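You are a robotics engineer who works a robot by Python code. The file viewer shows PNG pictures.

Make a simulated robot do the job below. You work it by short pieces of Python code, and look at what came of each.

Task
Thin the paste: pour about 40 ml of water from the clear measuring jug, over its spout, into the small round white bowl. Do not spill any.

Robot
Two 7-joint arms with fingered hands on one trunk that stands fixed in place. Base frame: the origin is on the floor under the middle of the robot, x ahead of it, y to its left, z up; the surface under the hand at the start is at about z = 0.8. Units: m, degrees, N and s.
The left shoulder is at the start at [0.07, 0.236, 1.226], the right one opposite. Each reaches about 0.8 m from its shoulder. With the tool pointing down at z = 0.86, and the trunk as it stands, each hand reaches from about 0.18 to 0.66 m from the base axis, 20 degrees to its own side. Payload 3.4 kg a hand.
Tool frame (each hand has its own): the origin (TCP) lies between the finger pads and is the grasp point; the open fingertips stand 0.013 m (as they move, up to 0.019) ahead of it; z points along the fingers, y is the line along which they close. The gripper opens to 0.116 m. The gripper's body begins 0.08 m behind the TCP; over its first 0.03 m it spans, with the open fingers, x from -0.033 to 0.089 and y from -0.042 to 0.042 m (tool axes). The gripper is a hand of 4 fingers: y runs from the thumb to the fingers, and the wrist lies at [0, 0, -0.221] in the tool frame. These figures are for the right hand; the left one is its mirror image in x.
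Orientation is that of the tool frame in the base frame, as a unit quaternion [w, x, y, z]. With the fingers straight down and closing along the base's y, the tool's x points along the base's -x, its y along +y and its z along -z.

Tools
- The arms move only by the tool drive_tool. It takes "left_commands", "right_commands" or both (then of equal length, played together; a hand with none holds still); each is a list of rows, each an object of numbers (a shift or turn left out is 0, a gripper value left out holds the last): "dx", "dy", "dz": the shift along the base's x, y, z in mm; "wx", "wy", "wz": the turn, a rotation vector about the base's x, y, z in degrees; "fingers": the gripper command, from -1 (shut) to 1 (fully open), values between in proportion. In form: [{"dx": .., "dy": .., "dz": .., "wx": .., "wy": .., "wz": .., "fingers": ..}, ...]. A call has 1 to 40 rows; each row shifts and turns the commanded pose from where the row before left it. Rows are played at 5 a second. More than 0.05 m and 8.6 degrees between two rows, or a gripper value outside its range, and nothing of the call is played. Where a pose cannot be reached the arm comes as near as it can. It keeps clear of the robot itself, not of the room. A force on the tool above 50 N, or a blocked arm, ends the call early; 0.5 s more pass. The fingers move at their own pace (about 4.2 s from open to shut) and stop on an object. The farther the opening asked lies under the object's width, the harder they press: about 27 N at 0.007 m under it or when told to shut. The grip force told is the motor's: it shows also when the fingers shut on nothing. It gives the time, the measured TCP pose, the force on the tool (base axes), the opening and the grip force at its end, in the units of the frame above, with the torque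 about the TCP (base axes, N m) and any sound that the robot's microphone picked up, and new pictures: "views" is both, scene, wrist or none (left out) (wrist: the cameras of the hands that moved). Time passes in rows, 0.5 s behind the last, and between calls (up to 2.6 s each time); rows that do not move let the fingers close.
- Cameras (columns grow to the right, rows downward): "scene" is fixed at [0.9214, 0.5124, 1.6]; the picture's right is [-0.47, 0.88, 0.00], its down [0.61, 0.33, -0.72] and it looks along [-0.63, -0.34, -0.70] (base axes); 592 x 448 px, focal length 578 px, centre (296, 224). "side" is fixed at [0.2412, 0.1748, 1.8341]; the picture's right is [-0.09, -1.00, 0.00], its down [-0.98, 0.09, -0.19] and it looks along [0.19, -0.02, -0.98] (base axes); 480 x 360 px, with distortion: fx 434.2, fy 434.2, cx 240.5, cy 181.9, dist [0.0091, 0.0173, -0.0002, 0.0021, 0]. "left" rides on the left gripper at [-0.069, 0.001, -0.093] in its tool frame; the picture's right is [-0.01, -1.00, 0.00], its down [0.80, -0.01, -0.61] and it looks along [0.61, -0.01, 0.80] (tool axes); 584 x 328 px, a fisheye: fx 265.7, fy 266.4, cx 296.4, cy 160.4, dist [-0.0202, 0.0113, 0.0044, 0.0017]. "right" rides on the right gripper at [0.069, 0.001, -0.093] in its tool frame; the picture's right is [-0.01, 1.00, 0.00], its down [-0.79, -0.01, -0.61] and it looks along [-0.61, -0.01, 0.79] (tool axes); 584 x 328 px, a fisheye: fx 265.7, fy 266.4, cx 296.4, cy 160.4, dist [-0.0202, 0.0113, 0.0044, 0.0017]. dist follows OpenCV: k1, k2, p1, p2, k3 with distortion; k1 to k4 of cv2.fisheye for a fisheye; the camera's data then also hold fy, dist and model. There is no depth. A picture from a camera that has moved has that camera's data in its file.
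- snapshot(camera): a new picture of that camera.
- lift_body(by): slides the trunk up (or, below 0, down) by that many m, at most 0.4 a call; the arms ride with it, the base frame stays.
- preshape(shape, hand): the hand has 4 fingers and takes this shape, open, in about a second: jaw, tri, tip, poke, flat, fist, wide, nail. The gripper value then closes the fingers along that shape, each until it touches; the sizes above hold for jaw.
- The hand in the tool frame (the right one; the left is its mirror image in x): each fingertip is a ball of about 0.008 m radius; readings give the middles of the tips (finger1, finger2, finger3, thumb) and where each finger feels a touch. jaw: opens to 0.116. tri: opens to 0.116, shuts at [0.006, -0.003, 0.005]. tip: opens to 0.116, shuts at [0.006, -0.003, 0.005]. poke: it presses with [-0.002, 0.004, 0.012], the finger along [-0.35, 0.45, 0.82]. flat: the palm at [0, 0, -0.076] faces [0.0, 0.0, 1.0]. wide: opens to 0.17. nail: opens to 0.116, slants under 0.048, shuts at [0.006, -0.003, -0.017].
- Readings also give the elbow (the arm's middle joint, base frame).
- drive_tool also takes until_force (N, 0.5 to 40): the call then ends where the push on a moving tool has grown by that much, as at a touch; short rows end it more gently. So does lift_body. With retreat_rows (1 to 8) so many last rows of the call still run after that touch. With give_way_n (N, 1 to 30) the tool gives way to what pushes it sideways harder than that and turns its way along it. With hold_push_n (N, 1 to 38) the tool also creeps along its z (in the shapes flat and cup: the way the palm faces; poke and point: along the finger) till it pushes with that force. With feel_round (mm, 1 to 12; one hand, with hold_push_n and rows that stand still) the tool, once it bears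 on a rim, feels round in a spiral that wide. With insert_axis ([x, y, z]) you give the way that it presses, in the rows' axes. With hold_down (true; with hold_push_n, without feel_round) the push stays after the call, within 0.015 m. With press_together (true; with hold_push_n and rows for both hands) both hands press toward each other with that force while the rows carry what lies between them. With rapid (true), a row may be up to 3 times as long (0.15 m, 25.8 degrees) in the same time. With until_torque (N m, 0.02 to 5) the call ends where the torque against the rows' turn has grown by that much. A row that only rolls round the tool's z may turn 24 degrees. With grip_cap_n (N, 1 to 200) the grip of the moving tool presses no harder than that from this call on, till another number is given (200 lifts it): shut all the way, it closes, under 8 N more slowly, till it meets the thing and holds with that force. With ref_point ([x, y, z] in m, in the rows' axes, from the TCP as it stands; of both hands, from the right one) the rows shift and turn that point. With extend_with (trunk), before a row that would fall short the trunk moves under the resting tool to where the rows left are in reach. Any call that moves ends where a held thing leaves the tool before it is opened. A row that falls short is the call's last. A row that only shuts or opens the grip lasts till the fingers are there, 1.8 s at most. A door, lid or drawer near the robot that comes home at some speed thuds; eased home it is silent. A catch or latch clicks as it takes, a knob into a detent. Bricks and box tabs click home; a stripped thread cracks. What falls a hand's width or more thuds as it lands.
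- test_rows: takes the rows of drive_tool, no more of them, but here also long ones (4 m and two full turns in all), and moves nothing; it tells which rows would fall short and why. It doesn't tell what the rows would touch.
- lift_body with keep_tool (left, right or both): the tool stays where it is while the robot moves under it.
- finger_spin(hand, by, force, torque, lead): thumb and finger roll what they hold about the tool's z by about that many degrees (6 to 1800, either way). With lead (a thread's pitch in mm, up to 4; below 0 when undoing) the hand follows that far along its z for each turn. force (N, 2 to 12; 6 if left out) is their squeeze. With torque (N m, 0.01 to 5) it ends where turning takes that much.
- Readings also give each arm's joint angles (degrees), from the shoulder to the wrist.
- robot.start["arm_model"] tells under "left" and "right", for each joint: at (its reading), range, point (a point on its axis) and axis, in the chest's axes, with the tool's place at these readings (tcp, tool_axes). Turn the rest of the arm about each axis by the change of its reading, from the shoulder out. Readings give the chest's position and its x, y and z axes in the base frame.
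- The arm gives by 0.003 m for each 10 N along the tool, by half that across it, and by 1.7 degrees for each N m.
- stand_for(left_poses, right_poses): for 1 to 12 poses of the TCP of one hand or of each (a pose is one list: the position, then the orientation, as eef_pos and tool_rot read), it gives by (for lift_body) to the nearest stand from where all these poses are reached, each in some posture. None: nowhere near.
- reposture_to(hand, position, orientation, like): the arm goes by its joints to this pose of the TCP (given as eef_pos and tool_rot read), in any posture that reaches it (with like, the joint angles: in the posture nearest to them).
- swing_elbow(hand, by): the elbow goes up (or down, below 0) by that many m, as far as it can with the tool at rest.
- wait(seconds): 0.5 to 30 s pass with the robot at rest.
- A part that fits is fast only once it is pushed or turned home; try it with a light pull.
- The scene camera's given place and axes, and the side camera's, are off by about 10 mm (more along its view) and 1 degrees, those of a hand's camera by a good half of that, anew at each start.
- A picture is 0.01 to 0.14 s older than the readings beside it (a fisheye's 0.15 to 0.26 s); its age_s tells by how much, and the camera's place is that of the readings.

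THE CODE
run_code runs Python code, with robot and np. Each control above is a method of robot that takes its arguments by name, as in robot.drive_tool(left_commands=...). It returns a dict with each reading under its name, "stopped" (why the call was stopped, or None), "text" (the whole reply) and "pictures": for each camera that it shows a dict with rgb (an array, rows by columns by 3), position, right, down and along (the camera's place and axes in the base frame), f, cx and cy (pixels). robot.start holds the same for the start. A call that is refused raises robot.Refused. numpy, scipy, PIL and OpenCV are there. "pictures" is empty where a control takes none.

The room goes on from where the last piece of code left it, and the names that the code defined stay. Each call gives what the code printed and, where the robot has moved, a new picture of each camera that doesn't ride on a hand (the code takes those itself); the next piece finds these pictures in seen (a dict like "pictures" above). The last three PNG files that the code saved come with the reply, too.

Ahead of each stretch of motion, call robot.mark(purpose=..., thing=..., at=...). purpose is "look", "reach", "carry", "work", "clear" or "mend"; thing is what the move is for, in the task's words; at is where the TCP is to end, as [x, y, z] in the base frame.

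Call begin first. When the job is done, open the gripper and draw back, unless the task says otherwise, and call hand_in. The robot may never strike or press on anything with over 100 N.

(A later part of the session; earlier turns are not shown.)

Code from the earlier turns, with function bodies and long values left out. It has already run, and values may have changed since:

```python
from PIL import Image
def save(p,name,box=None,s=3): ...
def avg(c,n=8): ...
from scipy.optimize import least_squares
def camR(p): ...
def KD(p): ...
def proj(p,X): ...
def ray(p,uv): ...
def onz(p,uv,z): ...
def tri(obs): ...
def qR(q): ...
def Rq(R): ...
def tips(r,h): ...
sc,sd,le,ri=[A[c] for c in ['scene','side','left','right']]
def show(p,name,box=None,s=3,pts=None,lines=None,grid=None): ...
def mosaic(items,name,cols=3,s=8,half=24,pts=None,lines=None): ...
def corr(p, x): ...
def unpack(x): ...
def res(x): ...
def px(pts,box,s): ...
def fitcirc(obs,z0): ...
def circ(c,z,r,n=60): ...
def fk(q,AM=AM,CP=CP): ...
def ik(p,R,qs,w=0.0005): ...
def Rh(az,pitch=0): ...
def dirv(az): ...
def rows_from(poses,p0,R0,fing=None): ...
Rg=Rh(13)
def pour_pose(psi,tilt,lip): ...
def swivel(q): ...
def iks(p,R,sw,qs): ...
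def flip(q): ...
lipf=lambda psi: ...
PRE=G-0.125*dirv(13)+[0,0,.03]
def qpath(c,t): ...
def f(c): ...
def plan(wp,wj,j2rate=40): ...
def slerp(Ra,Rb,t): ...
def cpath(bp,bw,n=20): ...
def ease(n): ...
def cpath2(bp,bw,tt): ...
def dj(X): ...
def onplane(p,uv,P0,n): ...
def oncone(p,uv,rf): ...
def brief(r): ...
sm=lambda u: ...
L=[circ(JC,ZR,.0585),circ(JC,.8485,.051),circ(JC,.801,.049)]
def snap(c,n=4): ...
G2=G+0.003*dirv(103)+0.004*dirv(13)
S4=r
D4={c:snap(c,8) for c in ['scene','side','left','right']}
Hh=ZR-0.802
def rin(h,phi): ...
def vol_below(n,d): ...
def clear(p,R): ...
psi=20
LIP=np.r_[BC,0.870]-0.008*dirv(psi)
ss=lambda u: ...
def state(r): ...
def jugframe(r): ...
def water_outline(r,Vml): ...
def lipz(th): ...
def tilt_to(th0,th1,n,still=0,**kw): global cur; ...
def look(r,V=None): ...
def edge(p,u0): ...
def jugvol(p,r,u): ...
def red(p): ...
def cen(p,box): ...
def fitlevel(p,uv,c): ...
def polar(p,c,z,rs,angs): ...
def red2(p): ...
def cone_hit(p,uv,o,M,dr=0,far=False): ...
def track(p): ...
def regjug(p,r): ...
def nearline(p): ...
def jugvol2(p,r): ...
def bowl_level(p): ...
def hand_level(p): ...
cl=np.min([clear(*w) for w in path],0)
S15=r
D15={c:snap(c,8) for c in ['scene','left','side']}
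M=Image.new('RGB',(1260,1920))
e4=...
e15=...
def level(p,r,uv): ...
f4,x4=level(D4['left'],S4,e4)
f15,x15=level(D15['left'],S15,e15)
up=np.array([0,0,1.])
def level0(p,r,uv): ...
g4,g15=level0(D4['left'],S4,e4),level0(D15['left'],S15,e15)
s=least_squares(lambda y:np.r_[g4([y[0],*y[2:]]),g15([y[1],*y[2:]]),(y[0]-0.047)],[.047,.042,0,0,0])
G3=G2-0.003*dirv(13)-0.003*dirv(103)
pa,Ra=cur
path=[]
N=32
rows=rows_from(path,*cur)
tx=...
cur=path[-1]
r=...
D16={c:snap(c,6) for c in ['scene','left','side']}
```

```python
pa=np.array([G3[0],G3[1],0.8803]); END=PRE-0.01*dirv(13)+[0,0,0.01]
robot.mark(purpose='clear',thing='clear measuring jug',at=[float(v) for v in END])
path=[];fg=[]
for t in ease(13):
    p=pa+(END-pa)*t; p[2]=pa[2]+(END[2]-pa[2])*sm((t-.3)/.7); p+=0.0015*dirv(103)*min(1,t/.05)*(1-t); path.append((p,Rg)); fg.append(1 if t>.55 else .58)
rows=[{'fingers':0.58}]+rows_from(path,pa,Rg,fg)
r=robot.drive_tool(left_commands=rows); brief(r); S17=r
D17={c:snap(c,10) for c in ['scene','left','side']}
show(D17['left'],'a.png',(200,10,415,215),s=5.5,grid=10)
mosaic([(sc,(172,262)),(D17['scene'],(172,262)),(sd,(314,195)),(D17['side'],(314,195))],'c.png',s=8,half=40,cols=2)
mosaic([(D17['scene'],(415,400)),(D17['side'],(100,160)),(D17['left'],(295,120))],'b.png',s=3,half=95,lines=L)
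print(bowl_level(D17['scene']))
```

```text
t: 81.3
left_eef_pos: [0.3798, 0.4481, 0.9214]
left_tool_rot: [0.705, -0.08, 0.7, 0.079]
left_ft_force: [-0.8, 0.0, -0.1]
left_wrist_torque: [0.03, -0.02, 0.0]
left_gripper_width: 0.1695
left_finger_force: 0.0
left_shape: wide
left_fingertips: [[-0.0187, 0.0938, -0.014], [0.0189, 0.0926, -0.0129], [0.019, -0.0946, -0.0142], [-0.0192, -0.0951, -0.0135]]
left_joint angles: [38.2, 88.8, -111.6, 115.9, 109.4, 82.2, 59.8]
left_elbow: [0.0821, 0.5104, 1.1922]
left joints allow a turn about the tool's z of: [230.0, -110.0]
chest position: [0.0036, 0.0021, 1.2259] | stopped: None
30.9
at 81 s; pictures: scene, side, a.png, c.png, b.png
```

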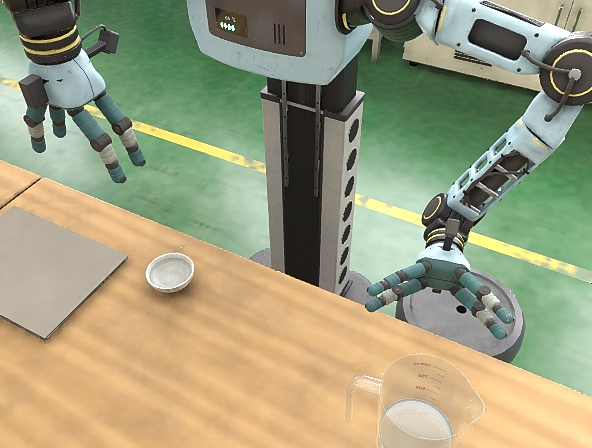

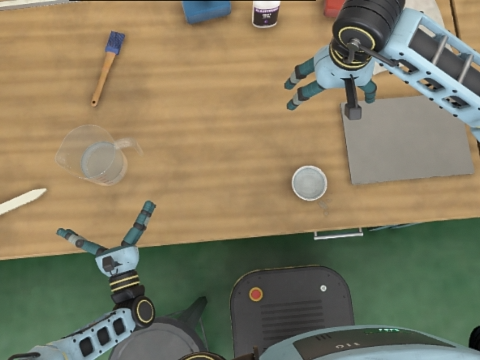

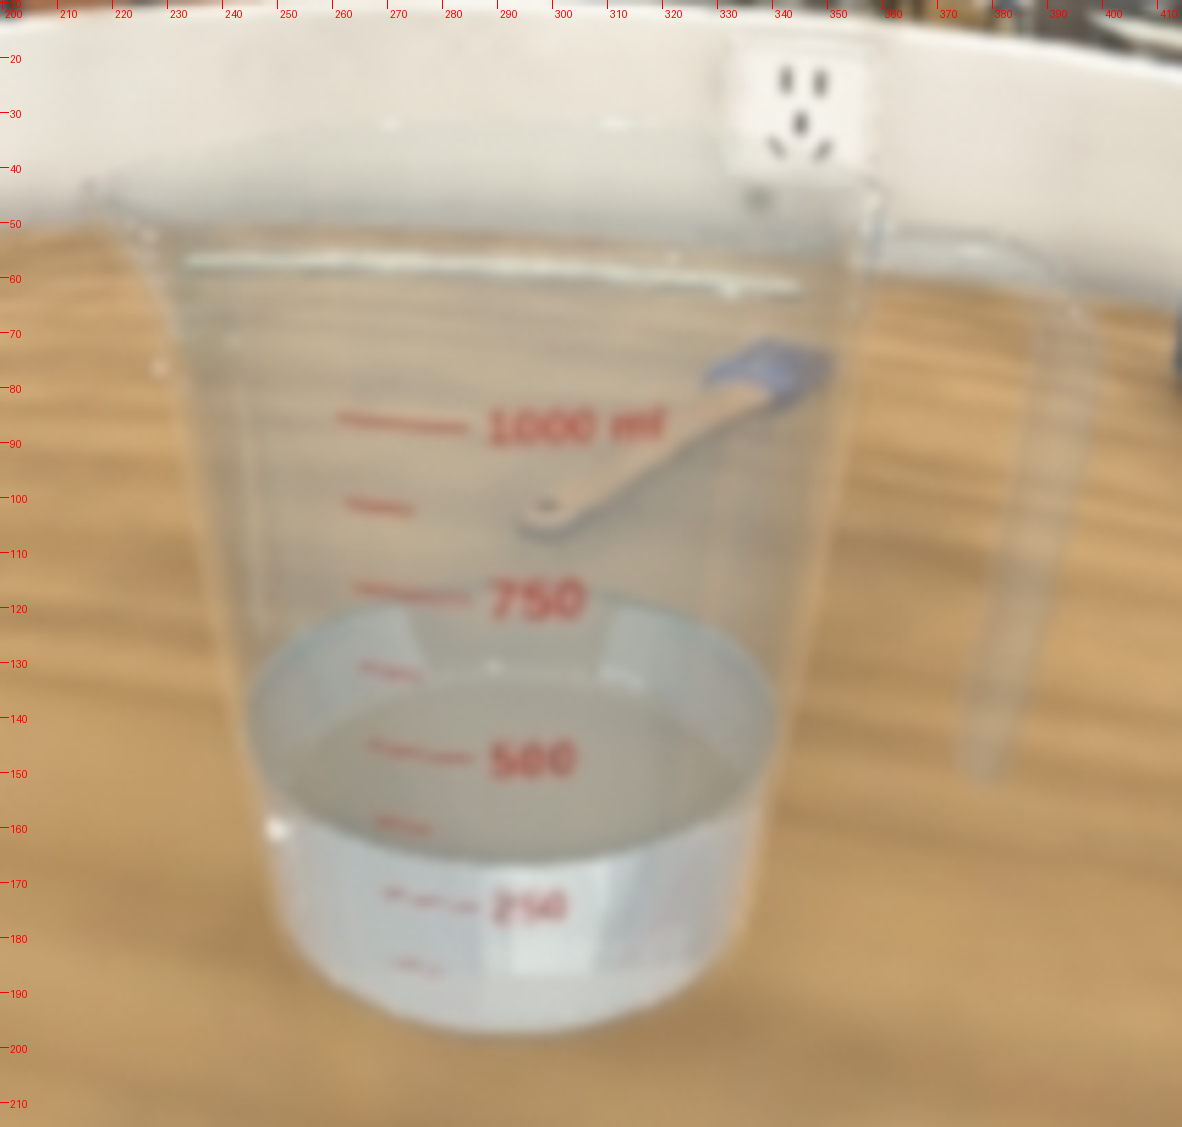

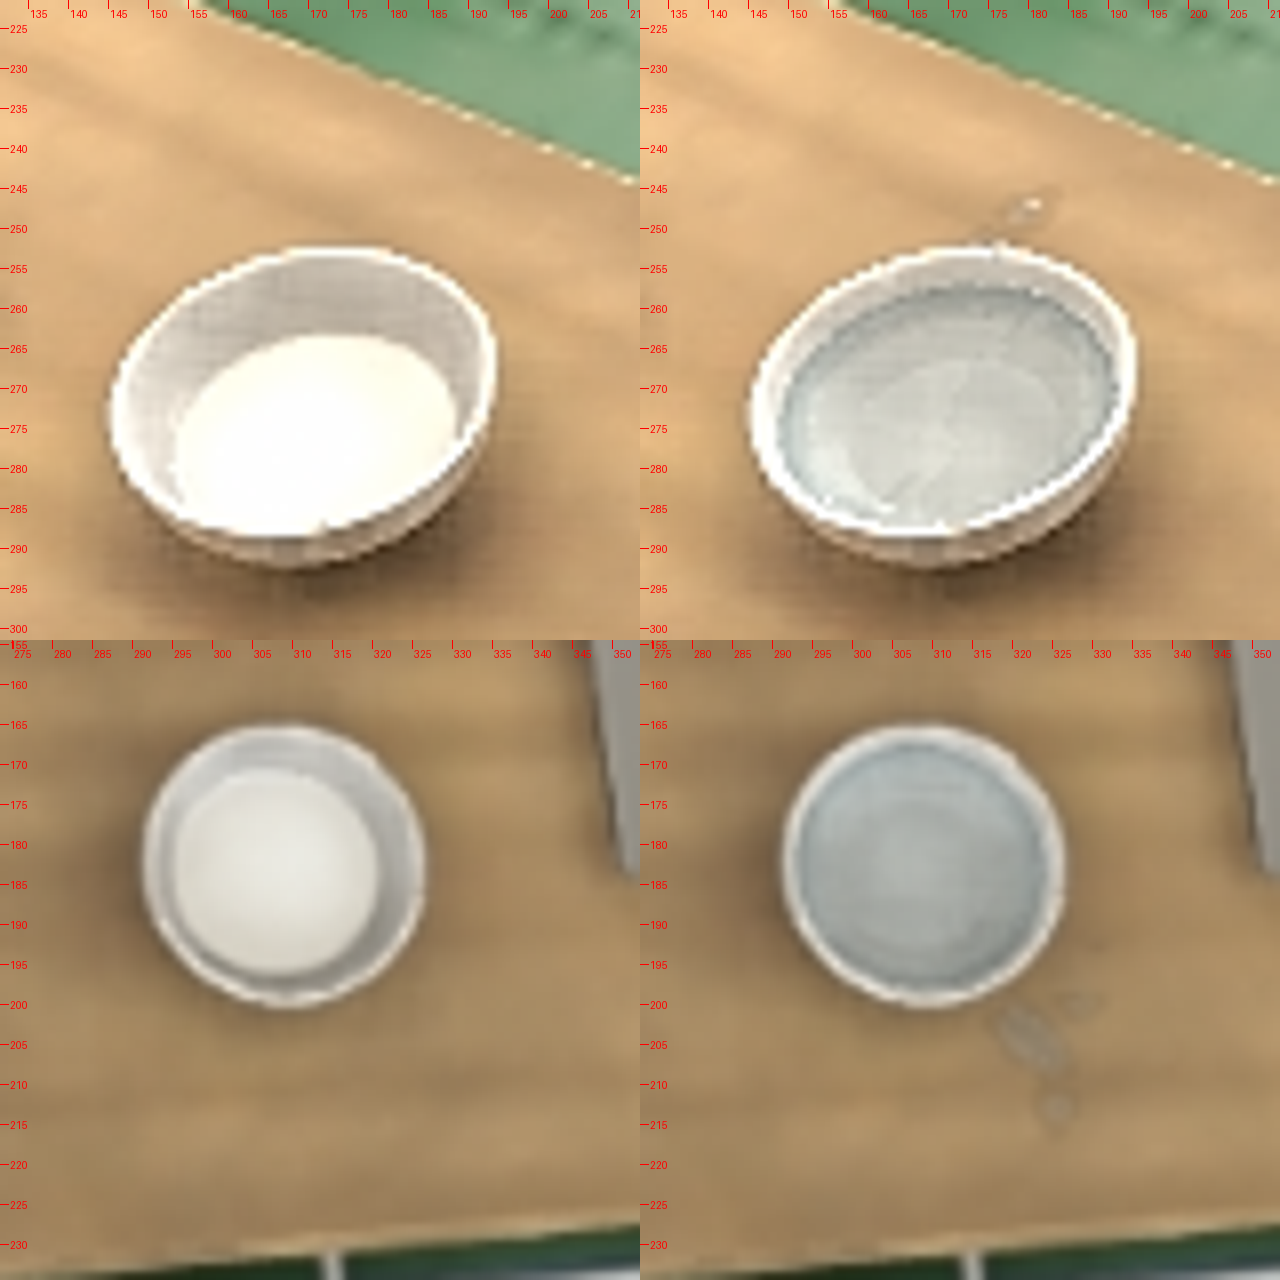

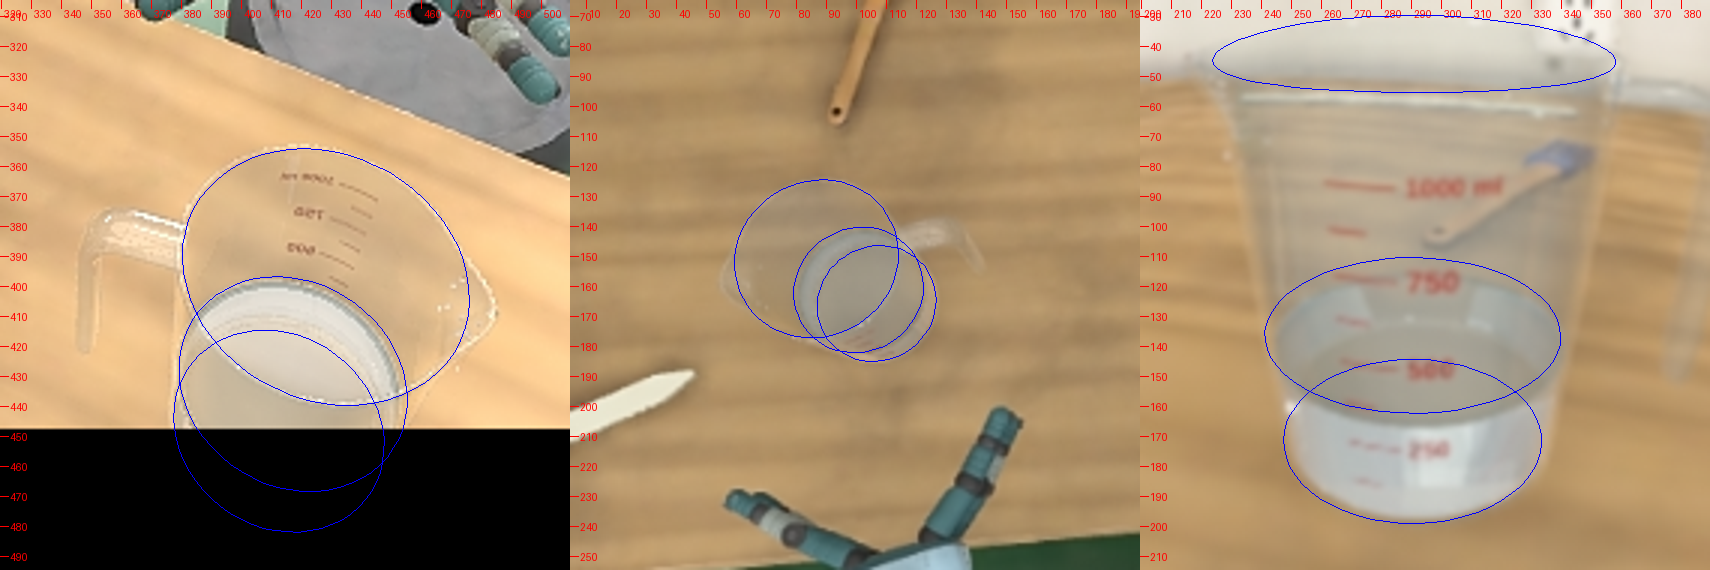

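Request:
hand_in()

```text
Handed in.
```

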